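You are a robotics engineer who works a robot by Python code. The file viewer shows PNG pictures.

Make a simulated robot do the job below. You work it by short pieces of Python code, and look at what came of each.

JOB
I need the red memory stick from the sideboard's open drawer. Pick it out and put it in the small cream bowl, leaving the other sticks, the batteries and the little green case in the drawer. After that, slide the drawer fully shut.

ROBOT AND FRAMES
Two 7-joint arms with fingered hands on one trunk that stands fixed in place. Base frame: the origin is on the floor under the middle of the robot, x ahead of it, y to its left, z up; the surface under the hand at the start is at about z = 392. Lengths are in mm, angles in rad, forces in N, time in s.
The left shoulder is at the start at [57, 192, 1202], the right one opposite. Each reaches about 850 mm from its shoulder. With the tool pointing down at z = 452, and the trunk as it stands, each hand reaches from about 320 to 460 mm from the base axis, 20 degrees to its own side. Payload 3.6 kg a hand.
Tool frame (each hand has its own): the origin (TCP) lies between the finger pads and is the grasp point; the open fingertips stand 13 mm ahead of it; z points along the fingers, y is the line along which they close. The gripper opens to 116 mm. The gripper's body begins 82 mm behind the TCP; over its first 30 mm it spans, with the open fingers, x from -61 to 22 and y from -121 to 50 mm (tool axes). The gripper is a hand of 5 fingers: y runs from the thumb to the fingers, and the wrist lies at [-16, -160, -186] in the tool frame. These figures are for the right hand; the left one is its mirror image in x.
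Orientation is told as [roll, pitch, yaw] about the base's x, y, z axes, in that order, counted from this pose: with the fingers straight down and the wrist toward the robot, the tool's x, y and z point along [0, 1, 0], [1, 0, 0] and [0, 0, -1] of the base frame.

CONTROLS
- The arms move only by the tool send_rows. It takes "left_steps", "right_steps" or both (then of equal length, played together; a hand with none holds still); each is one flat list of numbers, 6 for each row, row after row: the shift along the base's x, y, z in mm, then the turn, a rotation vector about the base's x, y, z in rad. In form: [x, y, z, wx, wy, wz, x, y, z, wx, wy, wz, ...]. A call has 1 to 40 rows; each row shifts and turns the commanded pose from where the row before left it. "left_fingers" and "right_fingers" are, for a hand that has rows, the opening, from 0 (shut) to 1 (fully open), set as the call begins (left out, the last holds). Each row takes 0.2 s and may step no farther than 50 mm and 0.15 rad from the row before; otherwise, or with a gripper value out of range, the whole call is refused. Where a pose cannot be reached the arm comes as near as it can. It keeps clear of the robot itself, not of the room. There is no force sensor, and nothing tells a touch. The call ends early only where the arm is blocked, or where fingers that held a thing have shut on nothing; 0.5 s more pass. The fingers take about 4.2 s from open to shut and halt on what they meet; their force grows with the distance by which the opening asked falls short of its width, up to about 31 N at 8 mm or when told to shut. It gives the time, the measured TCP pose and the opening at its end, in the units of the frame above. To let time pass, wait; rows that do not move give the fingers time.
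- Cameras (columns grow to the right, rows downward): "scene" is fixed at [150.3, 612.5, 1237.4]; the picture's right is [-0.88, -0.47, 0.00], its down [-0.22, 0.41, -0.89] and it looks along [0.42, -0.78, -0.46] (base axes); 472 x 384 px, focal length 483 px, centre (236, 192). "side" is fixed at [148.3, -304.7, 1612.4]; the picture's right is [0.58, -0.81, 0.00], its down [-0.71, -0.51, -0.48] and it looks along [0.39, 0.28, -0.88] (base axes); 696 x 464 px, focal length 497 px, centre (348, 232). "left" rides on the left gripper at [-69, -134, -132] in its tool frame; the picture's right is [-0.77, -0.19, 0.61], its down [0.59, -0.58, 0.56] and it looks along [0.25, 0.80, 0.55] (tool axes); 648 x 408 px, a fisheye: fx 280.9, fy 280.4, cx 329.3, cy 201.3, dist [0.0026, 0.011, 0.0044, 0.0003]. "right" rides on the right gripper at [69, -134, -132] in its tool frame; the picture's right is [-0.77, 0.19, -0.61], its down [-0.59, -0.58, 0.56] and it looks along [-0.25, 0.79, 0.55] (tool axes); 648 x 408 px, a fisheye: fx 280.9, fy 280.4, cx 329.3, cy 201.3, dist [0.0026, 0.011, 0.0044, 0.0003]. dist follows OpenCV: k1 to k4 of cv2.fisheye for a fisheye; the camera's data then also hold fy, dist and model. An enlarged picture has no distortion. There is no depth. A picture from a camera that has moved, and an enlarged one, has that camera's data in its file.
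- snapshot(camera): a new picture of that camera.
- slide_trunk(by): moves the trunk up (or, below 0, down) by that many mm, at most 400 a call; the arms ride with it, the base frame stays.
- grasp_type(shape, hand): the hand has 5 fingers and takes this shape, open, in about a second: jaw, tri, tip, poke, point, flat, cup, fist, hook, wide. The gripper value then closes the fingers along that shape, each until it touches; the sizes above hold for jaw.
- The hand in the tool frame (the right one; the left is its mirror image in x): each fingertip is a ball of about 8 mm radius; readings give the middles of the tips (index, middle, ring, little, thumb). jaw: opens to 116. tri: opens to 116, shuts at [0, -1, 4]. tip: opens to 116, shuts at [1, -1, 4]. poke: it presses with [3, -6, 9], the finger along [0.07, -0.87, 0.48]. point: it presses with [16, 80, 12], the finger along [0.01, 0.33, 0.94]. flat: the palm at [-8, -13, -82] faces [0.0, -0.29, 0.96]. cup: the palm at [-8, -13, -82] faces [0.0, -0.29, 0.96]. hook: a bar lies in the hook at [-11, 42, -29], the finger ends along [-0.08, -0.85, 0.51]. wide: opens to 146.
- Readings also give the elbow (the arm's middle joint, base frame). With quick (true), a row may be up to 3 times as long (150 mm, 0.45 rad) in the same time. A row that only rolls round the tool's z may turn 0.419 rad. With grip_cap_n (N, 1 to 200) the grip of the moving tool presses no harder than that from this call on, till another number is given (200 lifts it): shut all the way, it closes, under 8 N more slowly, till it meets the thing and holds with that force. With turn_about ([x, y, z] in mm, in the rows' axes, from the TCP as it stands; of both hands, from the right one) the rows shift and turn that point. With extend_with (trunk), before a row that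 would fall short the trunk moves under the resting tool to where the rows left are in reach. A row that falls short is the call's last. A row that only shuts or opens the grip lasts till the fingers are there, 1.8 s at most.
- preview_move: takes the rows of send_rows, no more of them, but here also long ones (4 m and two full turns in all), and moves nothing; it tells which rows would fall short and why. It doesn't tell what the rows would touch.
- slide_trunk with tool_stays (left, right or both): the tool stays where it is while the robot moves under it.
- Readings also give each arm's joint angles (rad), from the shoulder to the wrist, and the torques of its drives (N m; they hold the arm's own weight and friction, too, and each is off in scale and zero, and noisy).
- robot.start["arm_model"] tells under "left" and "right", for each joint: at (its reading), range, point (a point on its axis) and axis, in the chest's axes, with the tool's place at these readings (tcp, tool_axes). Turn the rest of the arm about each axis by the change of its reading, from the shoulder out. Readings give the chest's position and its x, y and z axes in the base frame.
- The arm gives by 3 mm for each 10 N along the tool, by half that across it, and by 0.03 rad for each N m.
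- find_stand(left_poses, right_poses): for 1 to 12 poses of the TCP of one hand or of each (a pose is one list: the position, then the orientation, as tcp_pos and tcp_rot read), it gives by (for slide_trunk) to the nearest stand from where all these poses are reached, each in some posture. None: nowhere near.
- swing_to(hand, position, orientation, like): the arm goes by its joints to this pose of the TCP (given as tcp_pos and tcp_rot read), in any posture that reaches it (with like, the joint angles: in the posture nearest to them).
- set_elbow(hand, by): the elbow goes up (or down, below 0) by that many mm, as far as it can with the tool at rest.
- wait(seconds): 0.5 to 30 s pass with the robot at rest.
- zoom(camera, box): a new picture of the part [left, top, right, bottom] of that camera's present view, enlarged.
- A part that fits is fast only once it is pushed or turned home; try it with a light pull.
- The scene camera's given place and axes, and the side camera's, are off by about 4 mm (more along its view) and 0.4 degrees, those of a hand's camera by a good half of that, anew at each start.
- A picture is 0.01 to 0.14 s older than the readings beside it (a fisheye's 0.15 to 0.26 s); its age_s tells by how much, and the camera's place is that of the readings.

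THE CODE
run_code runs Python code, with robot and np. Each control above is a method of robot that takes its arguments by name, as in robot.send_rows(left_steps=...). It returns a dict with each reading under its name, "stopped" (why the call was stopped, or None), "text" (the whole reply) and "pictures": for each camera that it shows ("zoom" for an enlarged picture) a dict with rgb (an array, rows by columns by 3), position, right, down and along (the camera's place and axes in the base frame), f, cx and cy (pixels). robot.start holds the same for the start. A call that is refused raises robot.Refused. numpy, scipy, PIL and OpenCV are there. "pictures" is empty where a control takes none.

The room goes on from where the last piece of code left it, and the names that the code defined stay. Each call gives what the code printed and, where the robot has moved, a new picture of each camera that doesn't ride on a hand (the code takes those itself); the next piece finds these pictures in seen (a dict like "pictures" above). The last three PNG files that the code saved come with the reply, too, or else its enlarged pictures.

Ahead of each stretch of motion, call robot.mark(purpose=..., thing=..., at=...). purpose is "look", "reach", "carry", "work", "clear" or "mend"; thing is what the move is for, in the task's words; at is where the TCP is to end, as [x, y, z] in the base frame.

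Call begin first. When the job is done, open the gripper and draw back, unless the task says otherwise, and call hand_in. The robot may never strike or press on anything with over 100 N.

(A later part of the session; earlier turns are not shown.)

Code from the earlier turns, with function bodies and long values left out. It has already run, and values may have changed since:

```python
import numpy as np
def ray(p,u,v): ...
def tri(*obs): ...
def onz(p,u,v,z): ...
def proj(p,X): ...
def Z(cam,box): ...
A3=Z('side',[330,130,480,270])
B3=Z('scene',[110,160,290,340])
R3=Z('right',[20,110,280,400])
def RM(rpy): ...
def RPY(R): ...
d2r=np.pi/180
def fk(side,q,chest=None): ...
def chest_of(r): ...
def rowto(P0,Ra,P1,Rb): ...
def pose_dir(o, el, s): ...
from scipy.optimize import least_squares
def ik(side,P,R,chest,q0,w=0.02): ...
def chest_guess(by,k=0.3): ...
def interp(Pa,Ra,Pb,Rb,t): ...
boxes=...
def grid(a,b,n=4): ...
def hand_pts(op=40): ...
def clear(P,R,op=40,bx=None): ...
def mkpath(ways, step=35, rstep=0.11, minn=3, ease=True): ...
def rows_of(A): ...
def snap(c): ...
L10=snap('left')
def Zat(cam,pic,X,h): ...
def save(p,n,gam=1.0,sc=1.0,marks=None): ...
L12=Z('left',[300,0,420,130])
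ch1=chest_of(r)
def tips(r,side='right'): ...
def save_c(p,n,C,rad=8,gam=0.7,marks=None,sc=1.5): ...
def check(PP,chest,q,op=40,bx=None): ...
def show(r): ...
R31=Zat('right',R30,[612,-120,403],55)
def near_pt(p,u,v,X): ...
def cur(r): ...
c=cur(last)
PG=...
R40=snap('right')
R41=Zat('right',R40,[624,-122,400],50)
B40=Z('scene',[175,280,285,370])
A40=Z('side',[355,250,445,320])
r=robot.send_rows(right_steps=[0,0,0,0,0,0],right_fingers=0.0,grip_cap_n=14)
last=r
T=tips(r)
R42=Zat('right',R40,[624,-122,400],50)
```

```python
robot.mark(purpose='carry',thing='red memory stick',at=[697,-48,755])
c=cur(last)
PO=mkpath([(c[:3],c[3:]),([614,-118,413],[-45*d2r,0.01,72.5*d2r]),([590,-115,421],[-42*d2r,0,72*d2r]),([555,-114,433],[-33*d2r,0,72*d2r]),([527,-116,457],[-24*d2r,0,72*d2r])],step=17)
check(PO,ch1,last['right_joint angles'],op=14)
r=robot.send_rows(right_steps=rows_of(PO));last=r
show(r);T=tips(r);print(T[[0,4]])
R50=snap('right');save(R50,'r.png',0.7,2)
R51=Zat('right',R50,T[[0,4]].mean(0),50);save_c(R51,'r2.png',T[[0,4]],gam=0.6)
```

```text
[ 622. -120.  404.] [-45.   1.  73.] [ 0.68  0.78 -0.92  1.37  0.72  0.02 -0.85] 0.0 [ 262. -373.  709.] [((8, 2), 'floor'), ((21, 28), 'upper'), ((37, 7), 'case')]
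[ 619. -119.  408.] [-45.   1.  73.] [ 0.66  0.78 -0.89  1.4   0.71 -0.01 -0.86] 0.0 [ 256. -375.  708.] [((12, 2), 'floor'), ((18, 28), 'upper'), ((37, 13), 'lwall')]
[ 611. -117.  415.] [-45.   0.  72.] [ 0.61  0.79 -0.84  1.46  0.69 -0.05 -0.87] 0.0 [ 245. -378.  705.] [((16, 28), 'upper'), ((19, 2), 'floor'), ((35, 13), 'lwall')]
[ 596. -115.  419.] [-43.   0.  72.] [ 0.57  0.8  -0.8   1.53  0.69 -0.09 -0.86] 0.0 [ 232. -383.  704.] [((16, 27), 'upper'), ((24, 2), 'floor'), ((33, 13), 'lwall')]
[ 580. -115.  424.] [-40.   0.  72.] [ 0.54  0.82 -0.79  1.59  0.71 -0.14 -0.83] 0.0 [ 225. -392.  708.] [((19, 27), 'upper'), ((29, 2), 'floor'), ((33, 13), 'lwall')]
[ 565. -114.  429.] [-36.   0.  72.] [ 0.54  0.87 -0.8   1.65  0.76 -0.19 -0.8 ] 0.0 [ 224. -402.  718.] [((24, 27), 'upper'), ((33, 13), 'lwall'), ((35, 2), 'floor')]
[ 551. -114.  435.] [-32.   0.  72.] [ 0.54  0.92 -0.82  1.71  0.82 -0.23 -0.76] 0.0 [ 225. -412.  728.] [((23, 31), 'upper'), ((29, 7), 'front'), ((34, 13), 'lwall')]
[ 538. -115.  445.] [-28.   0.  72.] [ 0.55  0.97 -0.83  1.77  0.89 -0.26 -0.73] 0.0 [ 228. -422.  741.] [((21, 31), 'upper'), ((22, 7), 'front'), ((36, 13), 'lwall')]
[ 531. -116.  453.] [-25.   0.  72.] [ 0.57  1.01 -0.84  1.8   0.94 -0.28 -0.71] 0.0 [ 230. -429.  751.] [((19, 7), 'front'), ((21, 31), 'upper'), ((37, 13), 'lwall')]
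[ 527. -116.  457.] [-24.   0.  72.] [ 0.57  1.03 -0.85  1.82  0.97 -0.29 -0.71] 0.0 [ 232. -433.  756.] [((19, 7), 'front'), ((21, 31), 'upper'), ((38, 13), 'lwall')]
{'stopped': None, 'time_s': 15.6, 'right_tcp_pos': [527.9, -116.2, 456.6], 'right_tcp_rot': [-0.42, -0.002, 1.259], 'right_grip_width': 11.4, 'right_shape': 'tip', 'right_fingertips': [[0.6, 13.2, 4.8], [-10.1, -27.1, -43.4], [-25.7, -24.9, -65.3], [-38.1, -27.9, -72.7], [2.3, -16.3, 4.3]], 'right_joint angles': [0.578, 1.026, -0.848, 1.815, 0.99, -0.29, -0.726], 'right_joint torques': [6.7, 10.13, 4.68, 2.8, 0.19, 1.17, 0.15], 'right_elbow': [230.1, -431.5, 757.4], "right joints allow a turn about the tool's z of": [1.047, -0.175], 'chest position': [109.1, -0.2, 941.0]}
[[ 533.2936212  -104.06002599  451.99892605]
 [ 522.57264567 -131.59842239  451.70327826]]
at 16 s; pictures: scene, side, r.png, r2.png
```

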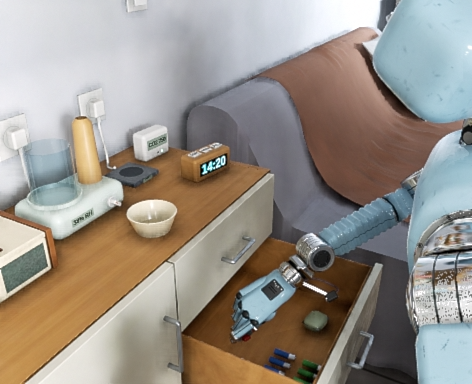

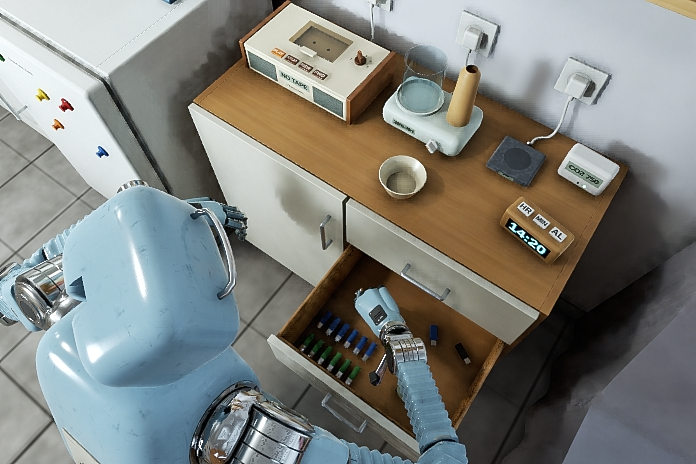

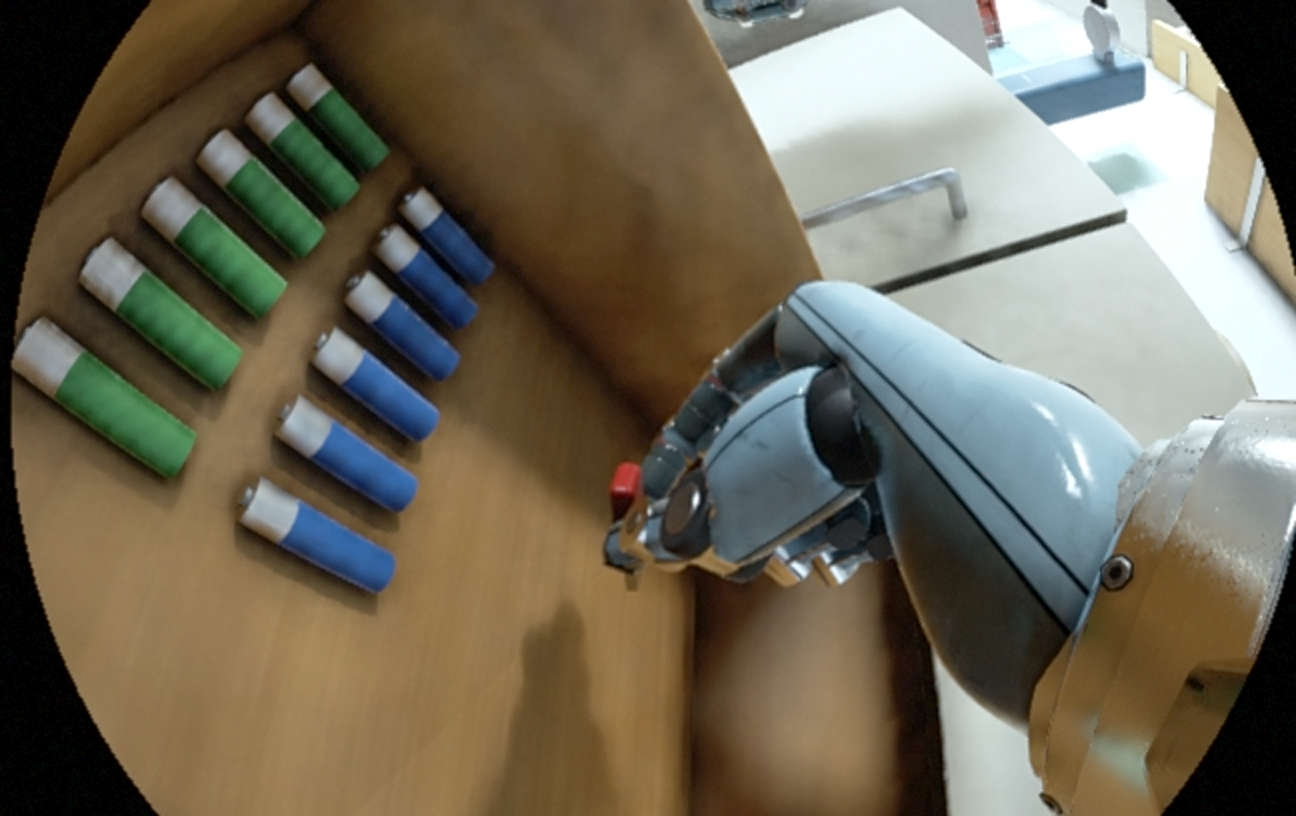

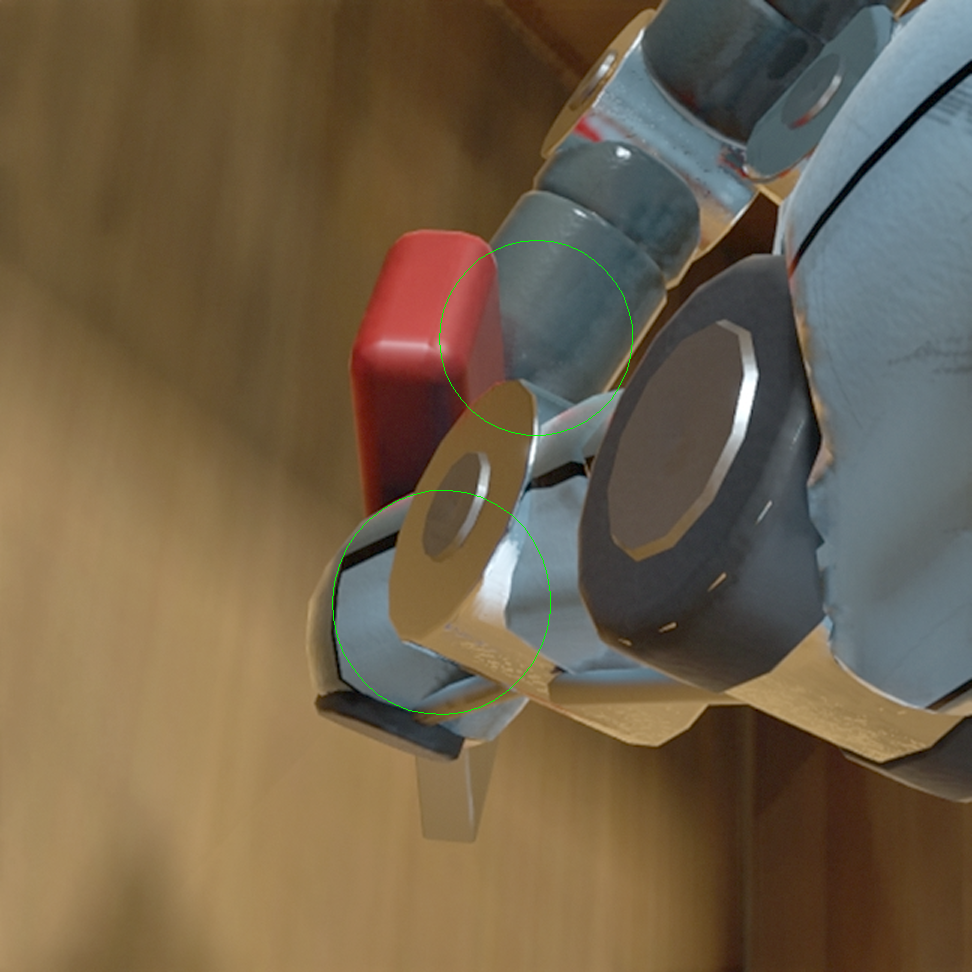

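```python
# rim: centre + radius
for p,pts in [(A3,[(261,148),(420,152),(338,84),(345,215)]),(B3,[(159/2,228/2),(374/2,213/2),(270/2,169/2),(262/2,273/2)]),(L12,[(126,200),(326,55),(200,80),(255,174)])]:
    X=np.array([onz(p,u,v,763) for u,v in pts]);c0=X.mean(0);print(c0,np.linalg.norm(X-c0,axis=1))
for z in [722,726,730]:
    X=np.array([onz(A3,u,v,z) for u,v in [(286,178),(385,180),(335,138)]]);print(z,X,X[:2].mean(0))
print('top edge',tri((A3,165,224),(L12,325,351),(B3,333/2,422/2)))
print('base low pt',onz(L12,283,243,720),onz(L12,283,243,724),onz(A3,335,229,722),onz(B3,268/2,331/2,722))
c=cur(last)
bx=dict(boxes);bx['bowl']=([645,-100,720],[750,5,765])
PC=mkpath([(c[:3],c[3:]),([508,-118,520],[-18*d2r,0,72*d2r]),([506,-112,640],[-12*d2r,0,69*d2r]),([535,-98,750],[-8*d2r,0,64*d2r]),([615,-72,808],[-4*d2r,0,56*d2r]),([692,-48,800],[0,0,50*d2r])],step=36)
check(PC,ch1,last['right_joint angles'],op=14,bx=bx)
print(robot.preview_move(right_steps=rows_of(PC))['text'])
```

```text
[700.475 -48.675 763.   ] [50.11897096 49.40633816 50.65971032 49.16697316]
[690.475 -39.925 763.   ] [48.95826028 49.4401785  49.71374307 47.94013194]
[697.65 -50.3  763.  ] [50.95058881 48.30623666 52.85775724 50.53031268]
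722 [[687.  -19.7 722. ]
 [723.2 -72.8 722. ]
 [732.3 -28.4 722. ]] [705.1  -46.25 722.  ]
726 [[684.5 -21.  726. ]
 [720.6 -73.9 726. ]
 [729.7 -29.6 726. ]] [702.55 -47.45 726.  ]
730 [[682.1 -22.2 730. ]
 [718.  -74.9 730. ]
 [727.  -30.9 730. ]] [700.05 -48.55 730.  ]
top edge (array([611.8,  23.8, 718.7]), [2.0, 2.2, 2.9])
base low pt [677.3 -34.9 720. ] [671.4 -30.2 724. ] [672.5 -66.8 722. ] [673.8 -13.4 722. ]
[ 528. -116.  457.] [-24.  -0.  72.] [ 0.58  1.03 -0.85  1.81  0.99 -0.29 -0.73] 0.0 [ 232. -432.  756.] [((20, 7), 'front'), ((21, 31), 'upper'), ((38, 13), 'lwall')]
[ 523. -117.  467.] [-23.  -0.  72.] [ 0.57  1.05 -0.83  1.86  1.   -0.31 -0.7 ] 0.0 [ 231. -438.  763.] [((21, 31), 'upper'), ((23, 7), 'front'), ((39, 13), 'lwall')]
[ 514. -118.  489.] [-21.  -0.  72.] [ 0.57  1.11 -0.8   1.93  1.03 -0.36 -0.65] 0.0 [ 230. -447.  777.] [((27, 32), 'upper'), ((31, 28), 'uphandle'), ((39, 7), 'front')]
[ 508. -118.  523.] [-18.   0.  72.] [ 0.59  1.18 -0.77  2.03  1.09 -0.43 -0.59] 0.0 [ 232. -458.  798.] [((29, 28), 'uphandle'), ((31, 31), 'upper'), ((55, 13), 'lwall')]
[ 507. -117.  557.] [-16.   0.  72.] [ 0.61  1.24 -0.72  2.1   1.15 -0.49 -0.53] 0.0 [ 237. -466.  818.] [((29, 31), 'upper'), ((29, 32), 'uphandle'), ((78, 4), 'lwall')]
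[ 506. -115.  592.] [-14.   0.  71.] [ 0.64  1.3  -0.67  2.17  1.19 -0.54 -0.44] 0.0 [ 241. -472.  837.] [((27, 31), 'upper'), ((28, 32), 'uphandle'), ((95, 31), 'bowl')]
[ 506. -113.  627.] [-13.   0.  69.] [ 0.68  1.35 -0.62  2.23  1.24 -0.6  -0.36] 0.0 [ 246. -476.  856.] [((25, 31), 'upper'), ((42, 32), 'uphandle'), ((78, 31), 'bowl')]
[ 507. -110.  661.] [-11.   0.  68.] [ 0.73  1.39 -0.58  2.27  1.31 -0.65 -0.29] 0.0 [ 251. -478.  874.] [((22, 31), 'upper'), ((61, 1), 'uphandle'), ((70, 31), 'bowl')]
[ 514. -107.  697.] [-10.   0.  67.] [ 0.81  1.42 -0.53  2.28  1.38 -0.72 -0.23] 0.0 [ 261. -477.  889.] [((22, 32), 'upper'), ((60, 31), 'bowl'), ((78, 1), 'uphandle')]
[ 526. -102.  730.] [-9.  0. 65.] [ 0.91  1.42 -0.51  2.27  1.45 -0.8  -0.17] 0.0 [ 274. -473.  899.] [((38, 32), 'upper'), ((53, 31), 'bowl'), ((101, 1), 'uphandle')]
[540. -96. 757.] [-8.  0. 63.] [ 1.01  1.39 -0.5   2.23  1.49 -0.87 -0.11] 0.0 [ 290. -466.  903.] [((46, 32), 'bowl'), ((53, 0), 'upper'), ((123, 1), 'uphandle')]
[564. -88. 784.] [-6.  0. 61.] [ 1.13  1.33 -0.53  2.15  1.5  -0.96 -0.06] 0.0 [ 314. -453.  905.] [((47, 32), 'bowl'), ((57, 0), 'upper'), ((147, 1), 'uphandle')]
[595. -78. 803.] [-5.  0. 58.] [ 1.25  1.25 -0.56  2.04  1.49 -1.03 -0.01] 0.0 [ 341. -434.  905.] [((47, 0), 'bowl'), ((71, 0), 'upper'), ((168, 1), 'uphandle')]
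[625. -69. 808.] [-3.  0. 55.] [ 1.33  1.17 -0.61  1.93  1.46 -1.07  0.01] 0.0 [ 364. -415.  902.] [((33, 0), 'bowl'), ((76, 0), 'upper'), ((177, 1), 'uphandle')]
[658. -59. 806.] [-2.  0. 53.] [ 1.39  1.09 -0.64  1.8   1.43 -1.08  0.01] 0.0 [ 383. -394.  899.] [((29, 0), 'bowl'), ((74, 0), 'upper'), ((185, 1), 'uphandle')]
[680. -52. 803.] [-1.  0. 51.] [ 1.42  1.03 -0.67  1.7   1.41 -1.08 -0.  ] 0.0 [ 396. -378.  896.] [((26, 0), 'bowl'), ((71, 0), 'upper'), ((192, 1), 'uphandle')]
[692. -48. 800.] [ 0.  0. 50.] [ 1.44  1.   -0.68  1.64  1.41 -1.07 -0.01] 0.0 [ 402. -370.  895.] [((23, 0), 'bowl'), ((68, 0), 'upper'), ((195, 1), 'uphandle')]
every row is in reach
right fingertips at the last pose, as now bent (base frame): [[699.0, -37.0, 795.0], [681.0, -75.0, 843.0], [695.0, -84.0, 865.0], [703.0, -93.0, 872.0], [679.0, -59.0, 796.0]]
at 16 s; pictures: scene, side
```

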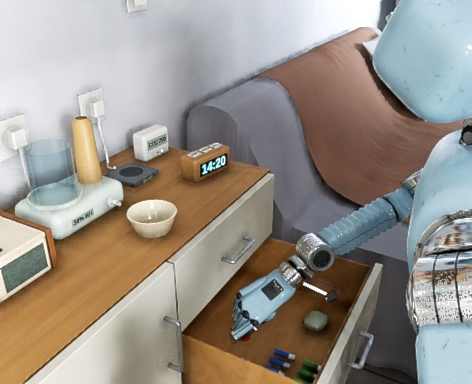

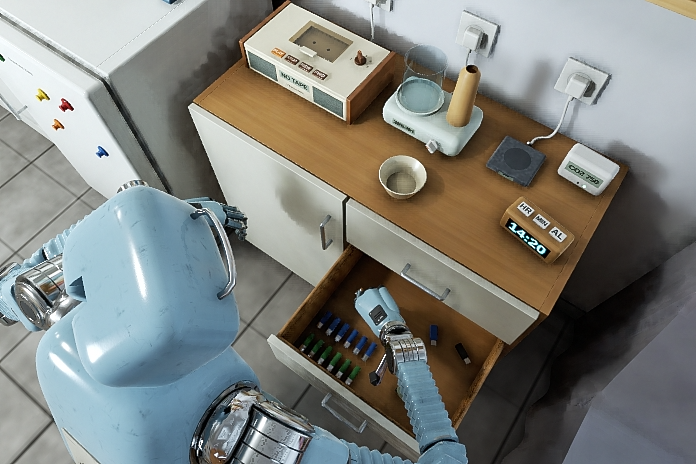

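```python
PC=mkpath([(c[:3],c[3:]),([507,-118,520],[-18*d2r,0,72*d2r]),([502,-112,640],[-14*d2r,0,69*d2r]),([531,-98,755],[-11*d2r,0,64*d2r]),([615,-72,816],[-9*d2r,0,56*d2r]),([697,-47,792],[-8*d2r,0,50*d2r])],step=33)
r=robot.send_rows(right_steps=rows_of(PC));last=r
show(r);T=tips(r);print(T[[0,4]])
R60=snap('right')
R61=Zat('right',R60,[698,-48,755],85);save_c(R61,'r2.png',T[[0,4]],gam=0.9,marks=[[698,-48,763],[698,-48,725]])
B60=Z('scene',[105,150,215,245]);save_c(B60,'b.png',T[[0,4]],sc=2,gam=1)
A60=Z('side',[355,125,460,215]);save_c(A60,'a.png',T[[0,4]],sc=1.2,gam=1)
```

```text
{'stopped': None, 'time_s': 19.7, 'right_tcp_pos': [695.3, -46.3, 791.1], 'right_tcp_rot': [-0.133, 0.002, 0.878], 'right_grip_width': 11.1, 'right_shape': 'tip', 'right_fingertips': [[0.6, 12.5, 3.6], [-9.7, -25.6, -43.0], [-25.7, -24.9, -65.3], [-38.1, -27.9, -72.7], [1.9, -16.1, 3.1]], 'right_joint angles': [1.415, 0.981, -0.675, 1.712, 1.243, -1.087, 0.012], 'right_joint torques': [13.17, 8.62, 6.43, 0.45, -0.24, 1.22, 0.11], 'right_elbow': [402.5, -366.6, 886.1], "right joints allow a turn about the tool's z of": [2.443, -1.047], 'chest position': [109.1, 0.0, 941.0]}
[[703.18869944 -36.61241912 787.42723566]
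 [683.88008992 -57.75320671 787.80762853]]
at 20 s; pictures: scene, side, r2.png, b.png, a.png
```

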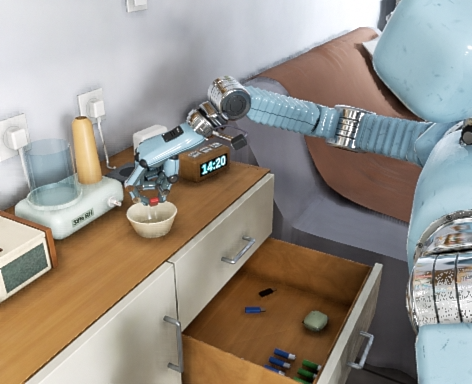

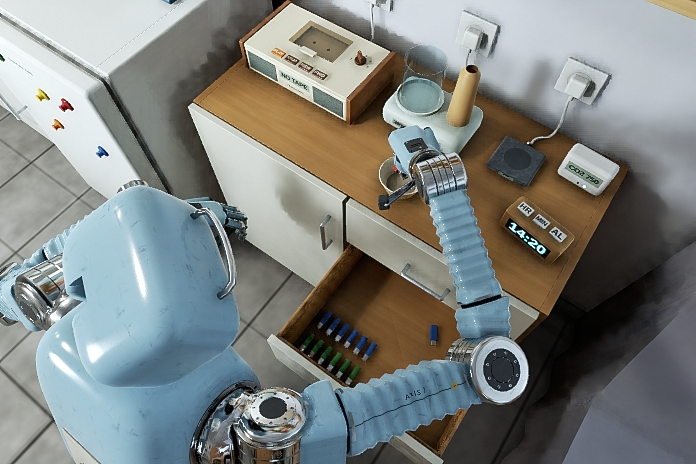

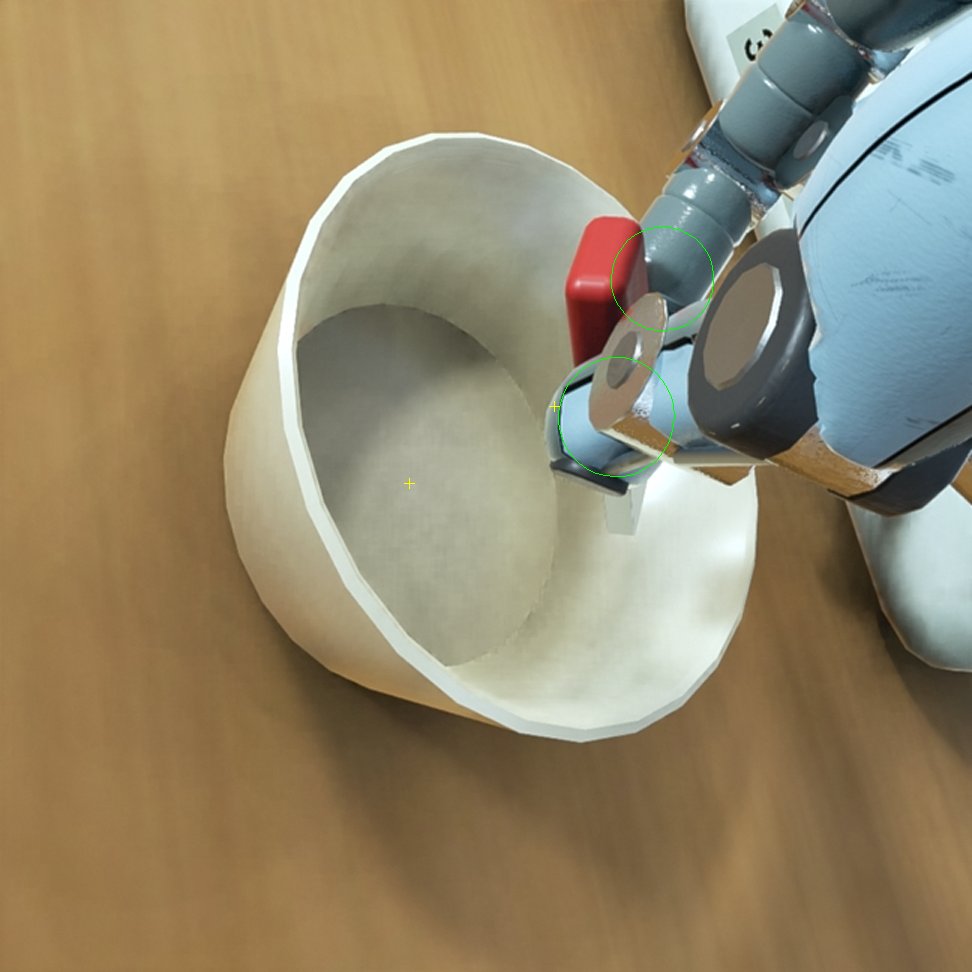

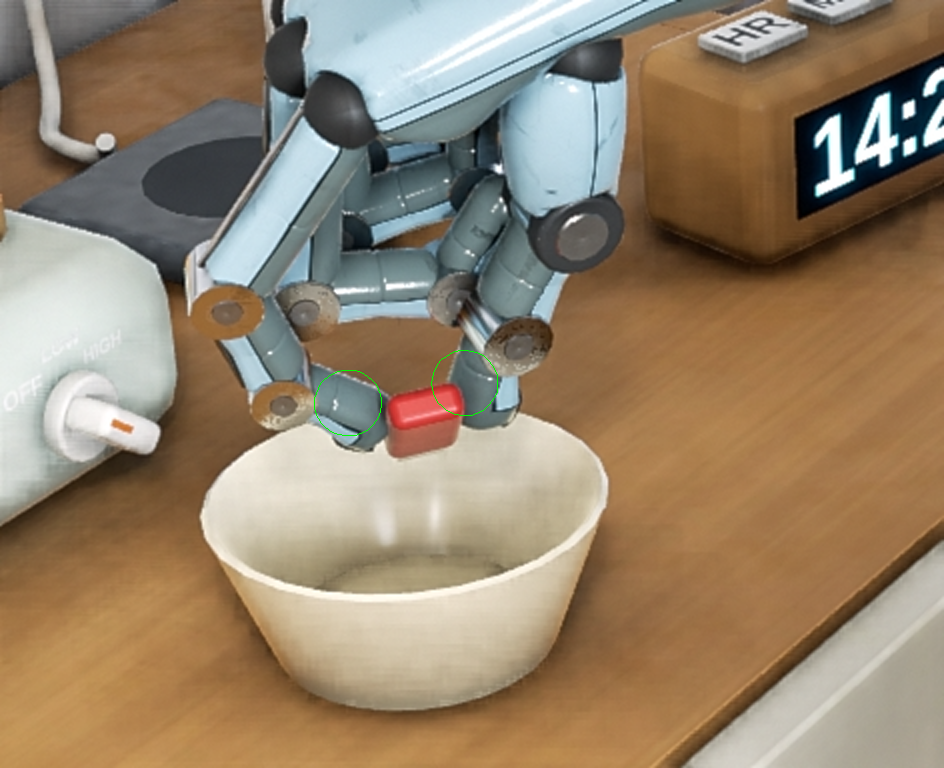

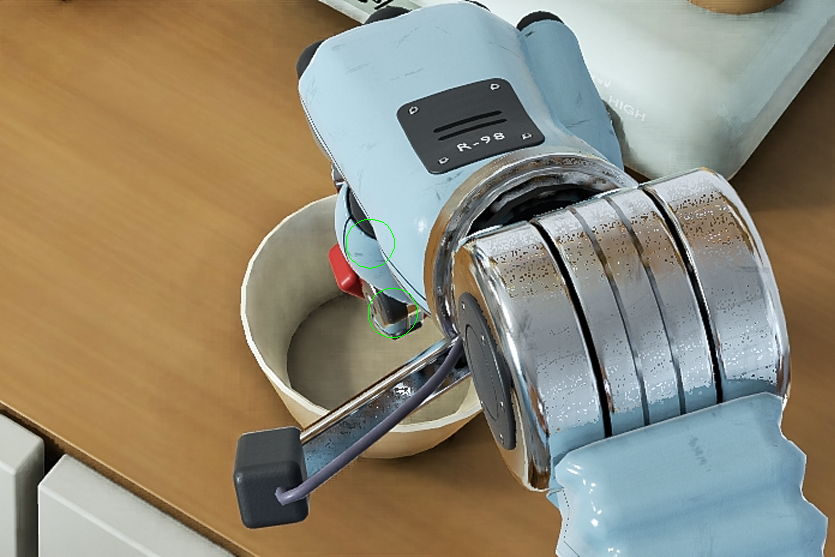

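```python
rim=np.array([(430,133),(385,149),(345,178),(310,220),(286,280),(480,133),(530,146),(580,174),(757,510),(750,590),(720,662),(680,708),(636,732),(585,742),(520,733)])/1.5
flo=np.array([(300,338),(340,312),(385,304),(430,313),(475,340),(515,382),(556,510),(548,575),(520,625),(487,655),(450,665)])/1.5
def fitc(p,pts,z):
    X=np.array([onz(p,u,v,z) for u,v in pts])[:,:2]
    s=least_squares(lambda a:np.linalg.norm(X-a[:2],axis=1)-a[2],[698,-48,40]);return s.x.round(1),np.abs(s.fun).max().round(1)
for z in [756,759,762,765]: print('rim',z,fitc(R61,rim,z))
for z in [719,722,725,728]: print('floor',z,fitc(R61,flo,z))
Rt=RM(last['right_tcp_rot']);Pt=np.array(last['right_tcp_pos'])
o,d=ray(R61,608/1.5,532/1.5);ot=Rt.T@(o-Pt);dt=Rt.T@d;pt=ot+dt*(-8.5-ot[1])/dt[1];print('plug low',pt,Pt+Rt@pt)
```

```text
rim 756 (array([704.3, -45.8,  50.8]), np.float64(0.4))
rim 759 (array([701.2, -46.7,  49.8]), np.float64(0.4))
rim 762 (array([698.1, -47.6,  48.9]), np.float64(0.3))
rim 765 (array([695.1, -48.6,  47.9]), np.float64(0.3))
floor 719 (array([705.5, -45.2,  32.8]), np.float64(0.3))
floor 722 (array([703. , -46. ,  32.3]), np.float64(0.3))
floor 725 (array([700.5, -46.7,  31.8]), np.float64(0.3))
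floor 728 (array([698. , -47.5,  31.3]), np.float64(0.3))
plug low [-18.57360675  -8.5         35.62245516] [707.62947951 -67.66607445 758.27222248]
at 20 s; pictures: none, as the robot has not moved
```

```python
c=cur(last)
robot.mark(purpose='carry',thing='red memory stick',at=[699.5,-47.3,760])
PD=mkpath([(c[:3],c[3:]),([699.5,-47.3,760],c[3:])],step=14)
r=robot.send_rows(right_steps=rows_of(PD));show(r)
R62=Zat('right',snap('right'),[698,-48,745],85);save(R62,'r1.png')
robot.mark(purpose='clear',thing='red memory stick',at=[699.5,-47.3,760])
r=robot.send_rows(right_steps=[0]*6,right_fingers=0.26);last=r;show(r)
R63=Zat('right',snap('right'),[698,-48,745],85);save(R63,'r2.png')
print('sofa corner',tri((R3,306,562),(L10,1224/2,232/2)))
B61=Z('scene',[180,60,472,384]);save(B61,'b.png',0.8,2)
```

```text
{'stopped': None, 'time_s': 21.3, 'right_tcp_pos': [700.3, -46.3, 761.8], 'right_tcp_rot': [-0.133, -0.001, 0.87], 'right_grip_width': 10.7, 'right_shape': 'tip', 'right_fingertips': [[1.2, 13.2, 5.0], [-9.7, -25.6, -43.0], [-25.7, -24.9, -65.3], [-38.1, -27.9, -72.7], [1.9, -16.6, 4.4]], 'right_joint angles': [1.361, 0.962, -0.691, 1.703, 1.196, -1.035, 0.005], 'right_joint torques': [12.87, 8.78, 6.6, 0.62, -0.17, 1.03, 0.13], 'right_elbow': [397.8, -367.1, 868.4], "right joints allow a turn about the tool's z of": [1.396, -1.047], 'chest position': [109.1, -0.1, 941.0]}
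{'stopped': None, 'time_s': 22.9, 'right_tcp_pos': [700.6, -46.2, 761.4], 'right_tcp_rot': [-0.133, -0.001, 0.87], 'right_grip_width': 33.2, 'right_shape': 'tip', 'right_fingertips': [[-0.2, 22.8, 5.3], [-10.0, -18.9, -41.6], [-25.7, -27.0, -51.1], [-37.2, -28.8, -61.5], [0.4, -25.4, 4.5]], 'right_joint angles': [1.361, 0.962, -0.693, 1.702, 1.196, -1.035, 0.003], 'right_joint torques': [13.31, 8.07, 6.46, 0.55, -0.18, 1.09, 0.14], 'right_elbow': [397.8, -367.1, 868.4], "right joints allow a turn about the tool's z of": [1.396, -1.047], 'chest position': [109.1, -0.1, 941.0]}
sofa corner (array([ 161.4, -608.5,   31.3]), [5.9, 5.9])
at 23 s; pictures: scene, side, r1.png, r2.png, b.png
```

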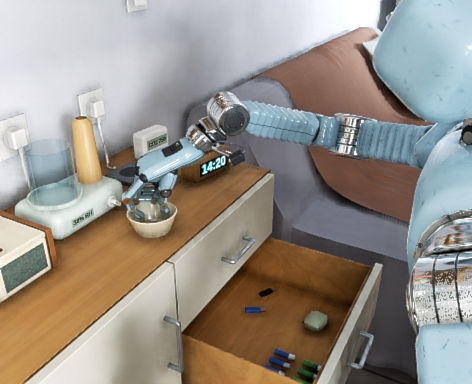

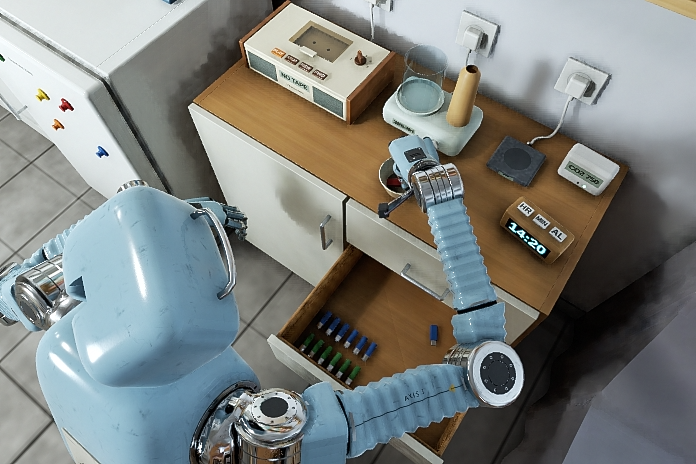

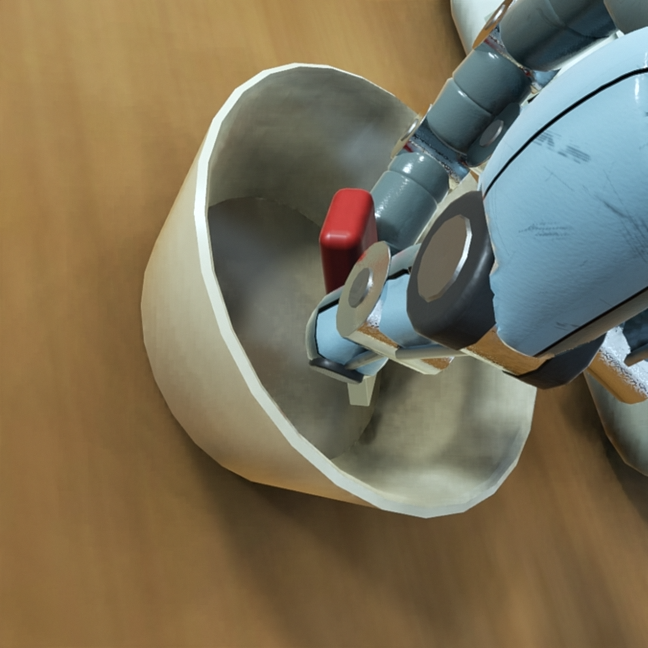

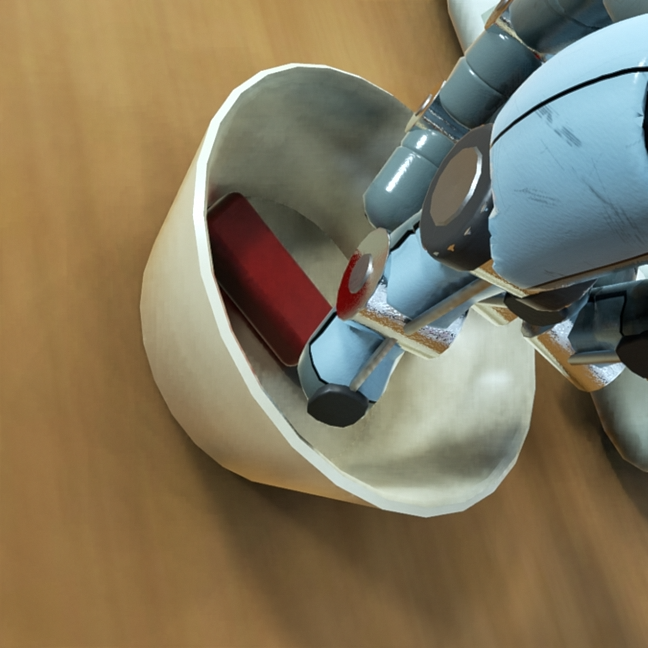

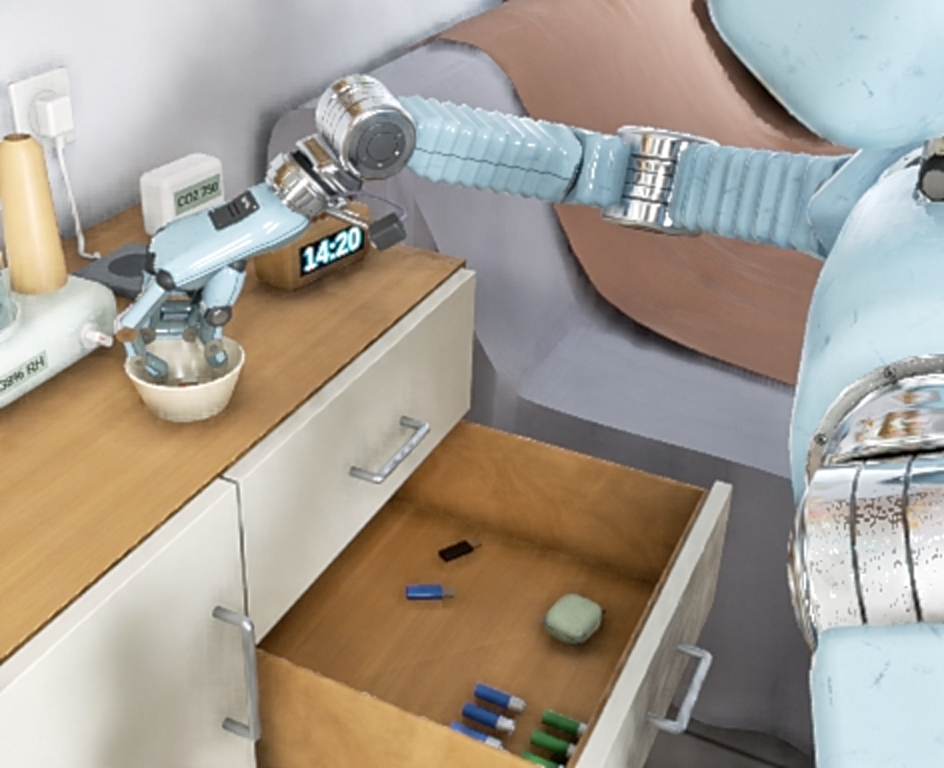

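```python
c=cur(last)
bx=dict(boxes);bx['bowl']=([645,-100,720],[750,5,763]);bx['sofa']=([100,-1500,0],[1000,-590,460]);bx['lowhandle']=([263,-251,445],[298,-140,462])
PP=mkpath([(c[:3],c[3:]),([694,-50,800],[-7*d2r,0,50*d2r]),([620,-100,805],[-5*d2r,0,48*d2r]),([500,-200,725],[-2*d2r,0,44*d2r]),([370,-295,615],[0,0,36*d2r]),([245,-322,575],[0,0,27*d2r]),([212,-318,520],[0,0,21*d2r]),([217,-315,465],[0,0,18*d2r])],step=40)
check(PP,ch1,last['right_joint angles'],op=36,bx=bx)
PU=mkpath([(PP[-1,:3],PP[-1,3:]),([520,-315,465],PP[-1,3:])],step=20)
print(len(PP),len(PU))
print(robot.preview_move(right_steps=rows_of(PP)+[160,0,0,0,0,0,165,0,0,0,0,0])['text'])
```

```text
[701. -46. 761.] [-8. -0. 50.] [ 1.36  0.96 -0.69  1.7   1.2  -1.03  0.  ] 0.0 [ 399. -365.  870.] [((-8, 0), 'bowl'), ((29, 1), 'upper'), ((163, 1), 'uphandle')]
[700. -47. 778.] [-7. -0. 50.] [ 1.39  0.97 -0.68  1.7   1.23 -1.06  0.  ] 0.0 [ 401. -365.  878.] [((3, 1), 'bowl'), ((46, 1), 'upper'), ((175, 1), 'uphandle')]
[694. -50. 800.] [-7.  0. 50.] [ 1.42  0.99 -0.66  1.72  1.26 -1.1   0.01] 0.0 [ 402. -369.  889.] [((25, 0), 'bowl'), ((68, 0), 'upper'), ((189, 1), 'uphandle')]
[667. -67. 804.] [-6.  0. 49.] [ 1.36  1.08 -0.62  1.83  1.29 -1.11  0.07] 0.0 [ 383. -392.  891.] [((28, 0), 'bowl'), ((71, 0), 'upper'), ((177, 1), 'uphandle')]
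[628. -94. 805.] [-5.  0. 48.] [ 1.26  1.21 -0.54  1.99  1.34 -1.09  0.13] 0.0 [ 350. -426.  898.] [((30, 0), 'bowl'), ((73, 0), 'upper'), ((166, 1), 'uphandle')]
[ 598. -117.  801.] [-4.  0. 47.] [ 1.14  1.33 -0.47  2.1   1.39 -1.04  0.16] 0.0 [ 316. -452.  906.] [((37, 0), 'bowl'), ((69, 0), 'upper'), ((159, 1), 'uphandle')]
[ 571. -140.  786.] [-4.  0. 47.] [ 0.97  1.45 -0.39  2.19  1.42 -0.94  0.16] 0.0 [ 277. -474.  918.] [((52, 2), 'bowl'), ((54, 0), 'upper'), ((144, 1), 'uphandle')]
[ 544. -163.  764.] [-3.  0. 46.] [ 0.75  1.59 -0.3   2.26  1.46 -0.77  0.15] 0.0 [ 235. -490.  942.] [((45, 0), 'upper'), ((70, 4), 'bowl'), ((122, 0), 'uphandle')]
[ 518. -185.  740.] [-2.  0. 45.] [ 0.55  1.84 -0.33  2.32  1.5  -0.46  0.14] 0.0 [ 202. -490. 1005.] [((44, 32), 'upper'), ((88, 25), 'bowl'), ((101, 0), 'uphandle')]
[ 492. -207.  718.] [-2.  0. 44.] [ 0.51  2.05 -0.52  2.37  1.46 -0.16  0.18] 0.0 [ 189. -473. 1061.] [((46, 32), 'upper'), ((92, 0), 'uphandle'), ((117, 25), 'bowl')]
[ 466. -229.  695.] [-1.  0. 42.] [ 0.32  2.2  -0.55  2.39  1.72  0.11 -0.12] 0.1 [ 193. -453. 1096.] [((53, 31), 'upper'), ((91, 0), 'uphandle'), ((151, 25), 'bowl')]
[ 441. -251.  671.] [-1.  0. 41.] [ 0.28  2.22 -0.7   2.4   1.64  0.25 -0.13] 0.0 [ 194. -452. 1098.] [((70, 31), 'upper'), ((86, 32), 'uphandle'), ((149, 1), 'front')]
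[ 416. -271.  646.] [-0.  0. 39.] [ 0.23  2.21 -0.81  2.39  1.6   0.37 -0.18] 0.0 [ 194. -455. 1092.] [((92, 31), 'uphandle'), ((95, 31), 'upper'), ((114, 1), 'front')]
[ 388. -287.  625.] [-0.  0. 37.] [ 0.17  2.19 -0.91  2.39  1.58  0.48 -0.25] 0.0 [ 194. -460. 1084.] [((82, 1), 'front'), ((108, 31), 'uphandle'), ((118, 1), 'rwall')]
[ 357. -299.  610.] [ 0.  0. 35.] [ 0.11  2.17 -1.01  2.39  1.57  0.6  -0.33] 0.0 [ 193. -464. 1076.] [((57, 1), 'front'), ((99, 1), 'rwall'), ((136, 31), 'uphandle')]
[ 317. -310.  599.] [ 0.  0. 33.] [ 0.04  2.15 -1.13  2.4   1.54  0.74 -0.4 ] 0.0 [ 191. -468. 1069.] [((46, 1), 'front'), ((87, 1), 'rwall'), ((138, 0), 'lowhandle')]
[ 277. -319.  589.] [ 0.  0. 30.] [-0.03  2.1  -1.23  2.4   1.5   0.87 -0.47] 0.0 [ 186. -475. 1055.] [((36, 0), 'front'), ((85, 32), 'rwall'), ((127, 0), 'lowhandle')]
[ 245. -322.  575.] [ 0.  0. 27.] [-0.09  2.01 -1.29  2.38  1.5   0.95 -0.55] 0.0 [ 174. -486. 1032.] [((34, 0), 'front'), ((72, 32), 'rwall'), ((115, 0), 'lowhandle')]
[ 219. -320.  543.] [ 0.  0. 23.] [-0.13  1.86 -1.33  2.32  1.54  1.   -0.64] 0.0 [ 150. -500.  991.] [((32, 32), 'front'), ((62, 32), 'rwall'), ((91, 0), 'lowhandle')]
[ 212. -317.  505.] [ 0.  0. 20.] [-0.11  1.7  -1.32  2.23  1.6   0.99 -0.7 ] 0.0 [ 128. -505.  949.] [((12, 31), 'front'), ((51, 31), 'rwall'), ((66, 0), 'lowhandle')]
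[ 214. -316.  479.] [ 0.  0. 19.] [-0.09  1.61 -1.32  2.16  1.63  0.97 -0.72] 0.0 [ 118. -505.  922.] [((2, 31), 'front'), ((44, 31), 'rwall'), ((48, 2), 'lowhandle')]
[ 217. -315.  465.] [ 0.  0. 18.] [-0.07  1.57 -1.31  2.12  1.65  0.95 -0.72] 0.0 [ 114. -504.  909.] [((0, 31), 'front'), ((41, 2), 'lowhandle'), ((43, 31), 'rwall')]
22 19
every row is in reach
right fingertips at the last pose, as now bent (base frame): [[563.0, -310.0, 460.0], [525.0, -332.0, 506.0], [523.0, -349.0, 516.0], [525.0, -361.0, 526.0], [517.0, -323.0, 461.0]]
at 23 s; pictures: scene, side
```

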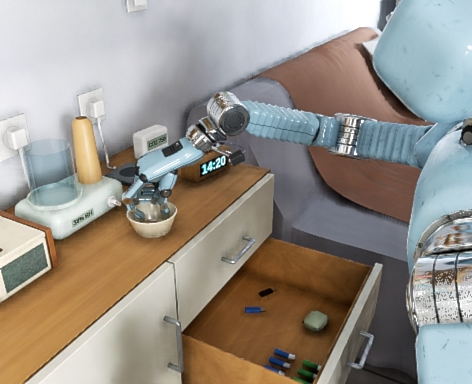

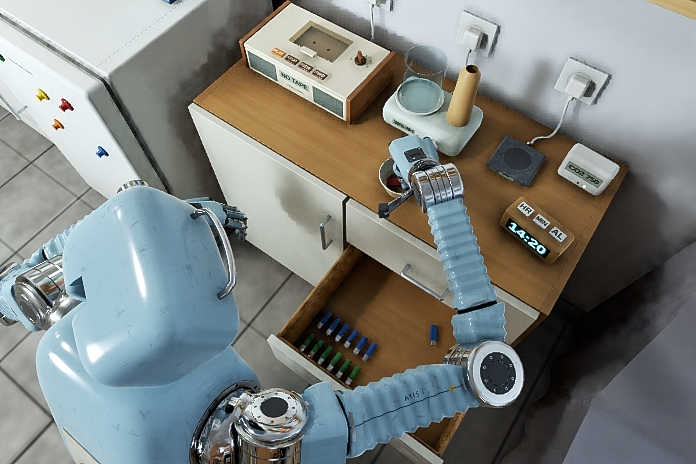

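```python
PP=mkpath([(c[:3],c[3:]),([695,-50,800],[-7*d2r,0,50*d2r]),([622,-115,797],[-5*d2r,0,48*d2r]),([495,-240,700],[-2*d2r,0,44*d2r]),([385,-325,598],[0,0,37*d2r]),([250,-340,574],[0,0,27*d2r]),([212,-326,520],[0,0,21*d2r]),([219,-315,465],[0,0,18*d2r])],step=40)
pv=robot.preview_move(right_steps=rows_of(PP)+[160,0,0,0,0,0,165,0,0,0,0,0])['text'];print(pv)
m=[min(v[0] for k,v in clear(a[:3],RM(a[3:]),36,bx).items()) for a in PP];print(m,np.linalg.norm(np.diff(PP[:,:3],axis=0),axis=1).max())
if pv.startswith('every') and min(m[2:-3])>20:
    robot.mark(purpose='reach',thing='drawer',at=[219,-315,465])
    r=robot.send_rows(right_steps=rows_of(PP),right_fingers=0.2);last=r;show(r)
    R70=snap('right');save(R70,'r.png',0.8,2)
    A70=Z('side',[370,145,435,210]);save(A70,'a.png')
    A71=Z('side',[300,340,470,464]);save(A71,'a2.png',0.8)
```

```text
every row is in reach
right fingertips at the last pose, as now bent (base frame): [[565.0, -310.0, 460.0], [528.0, -332.0, 506.0], [526.0, -349.0, 516.0], [528.0, -361.0, 526.0], [519.0, -324.0, 461.0]]
[-8, 3, 25, 24, 23, 26, 43, 36, 37, 28, 34, 45, 67, 90, 63, 40, 34, 28, 31, 31, 11, 1, -2] 46.78730023964465
{'stopped': None, 'time_s': 28.2, 'right_tcp_pos': [219.5, -317.9, 464.9], 'right_tcp_rot': [-0.003, 0.002, 0.321], 'right_grip_width': 22.8, 'right_shape': 'tip', 'right_fingertips': [[1.0, 19.3, 5.1], [-10.3, -21.3, -41.1], [-25.6, -27.2, -50.5], [-36.6, -28.6, -59.3], [1.3, -19.7, 5.3]], 'right_joint angles': [-0.735, 0.218, 0.394, 2.086, 1.557, -0.726, -1.358], 'right_joint torques': [-7.77, 4.45, 2.35, 3.67, 0.64, 0.12, 0.17], 'right_elbow': [-147.6, -248.5, 786.4], "right joints allow a turn about the tool's z of": [0.524, -4.712], 'chest position': [107.9, 0.2, 943.7]}
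at 28 s; pictures: scene, side, r.png, a.png, a2.png
```

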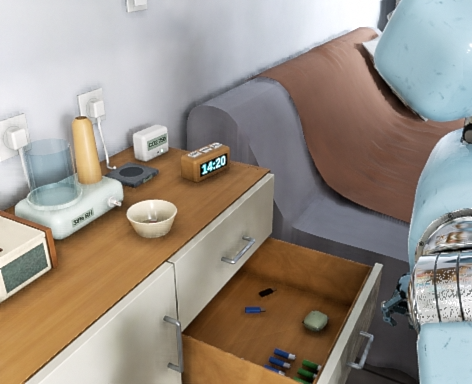

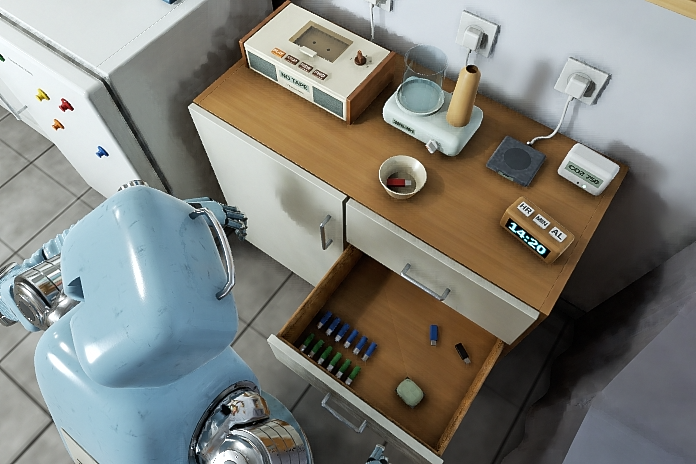

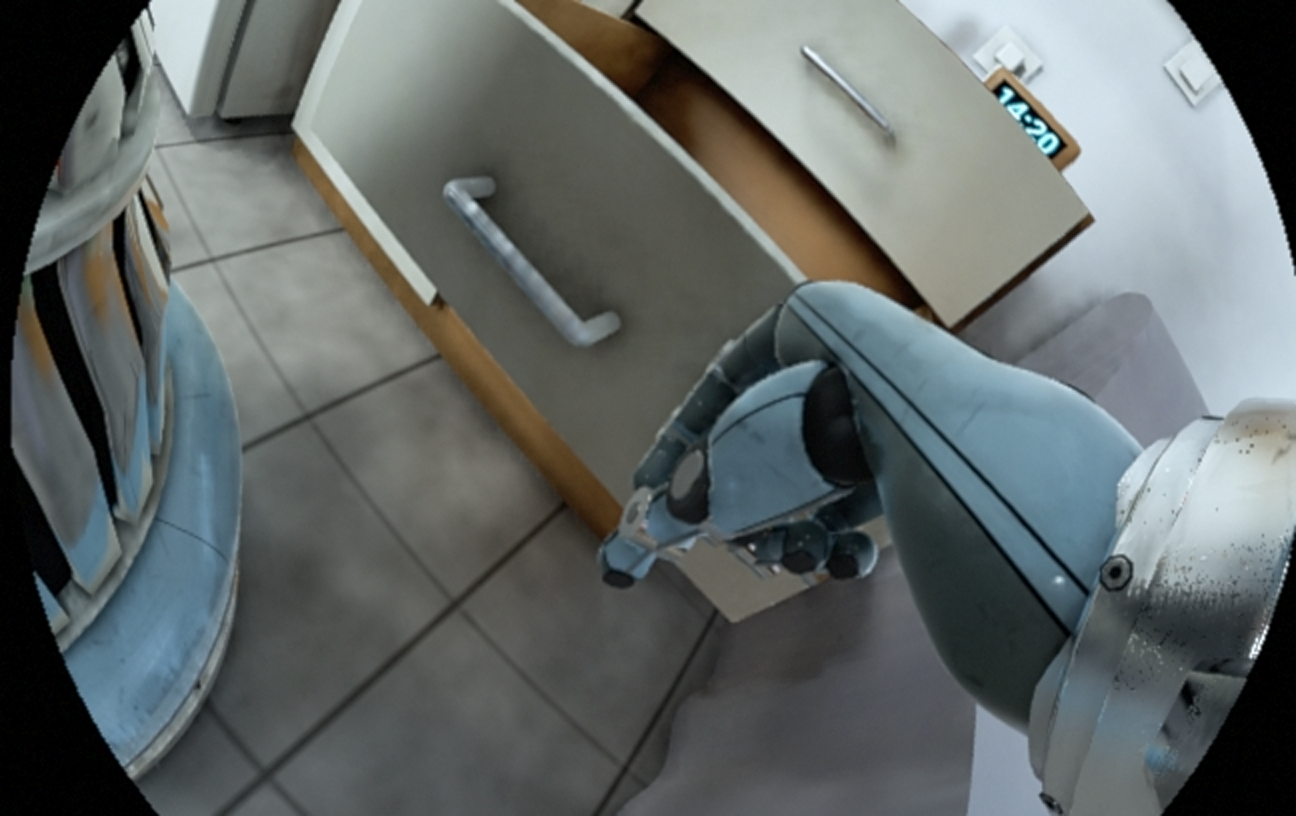

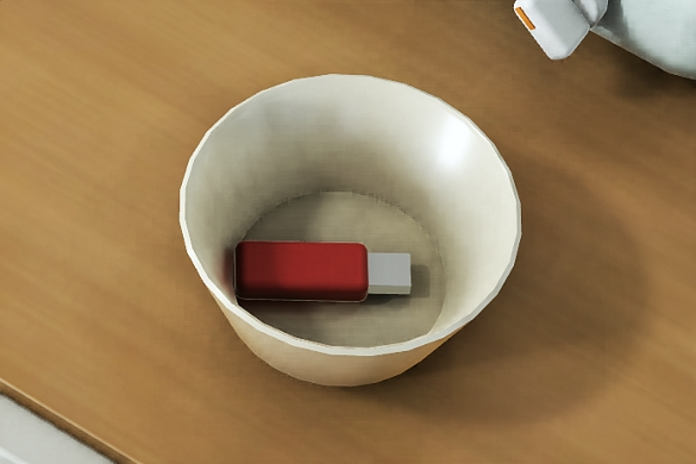

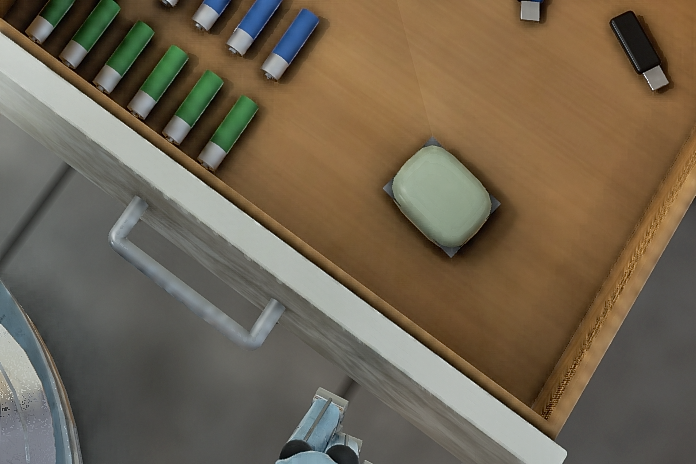

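```python
dx=[5,8,8,9,12,16,20,20,20,20,20,20,20,20,20,19,16,12,8,4]
rows=[v for d in dx for v in [float(d),0,0,0,0,0]]
pv=robot.preview_move(right_steps=rows+[30,0,0,0,0,0])['text'];print(sum(dx),pv)
if pv.startswith('every'):
    robot.mark(purpose='work',thing='drawer',at=[540,-316,465])
    r=robot.send_rows(right_steps=rows);last=r;show(r)
    R80=snap('right');save(R80,'r.png',0.8,2)
    L80=snap('left');L81=Zat('left',L80,[590,22,455],65);save(L81,'l.png')
    B80=Z('scene',[160,215,310,384]);save(B80,'b.png',1,2)
```

```text
297 every row is in reach
right fingertips at the last pose, as now bent (base frame): [[564.0, -311.0, 460.0], [529.0, -333.0, 506.0], [528.0, -350.0, 516.0], [530.0, -361.0, 525.0], [526.0, -322.0, 460.0]]
{'stopped': None, 'time_s': 32.7, 'right_tcp_pos': [514.8, -317.4, 465.4], 'right_tcp_rot': [-0.003, 0.0, 0.321], 'right_grip_width': 22.8, 'right_shape': 'tip', 'right_fingertips': [[0.0, 17.5, 5.2], [-10.0, -18.5, -41.3], [-25.6, -27.2, -50.5], [-36.6, -28.6, -59.3], [1.2, -20.8, 5.3]], 'right_joint angles': [0.094, 0.435, 0.3, 1.817, 0.904, -0.901, -0.59], 'right_joint torques': [3.59, 8.72, 2.9, 5.47, 0.61, 1.63, 0.12], 'right_elbow': [82.6, -328.8, 654.7], "right joints allow a turn about the tool's z of": [0.698, -1.745], 'chest position': [108.2, 0.2, 942.1]}
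at 33 s; pictures: scene, side, r.png, l.png, b.png
```

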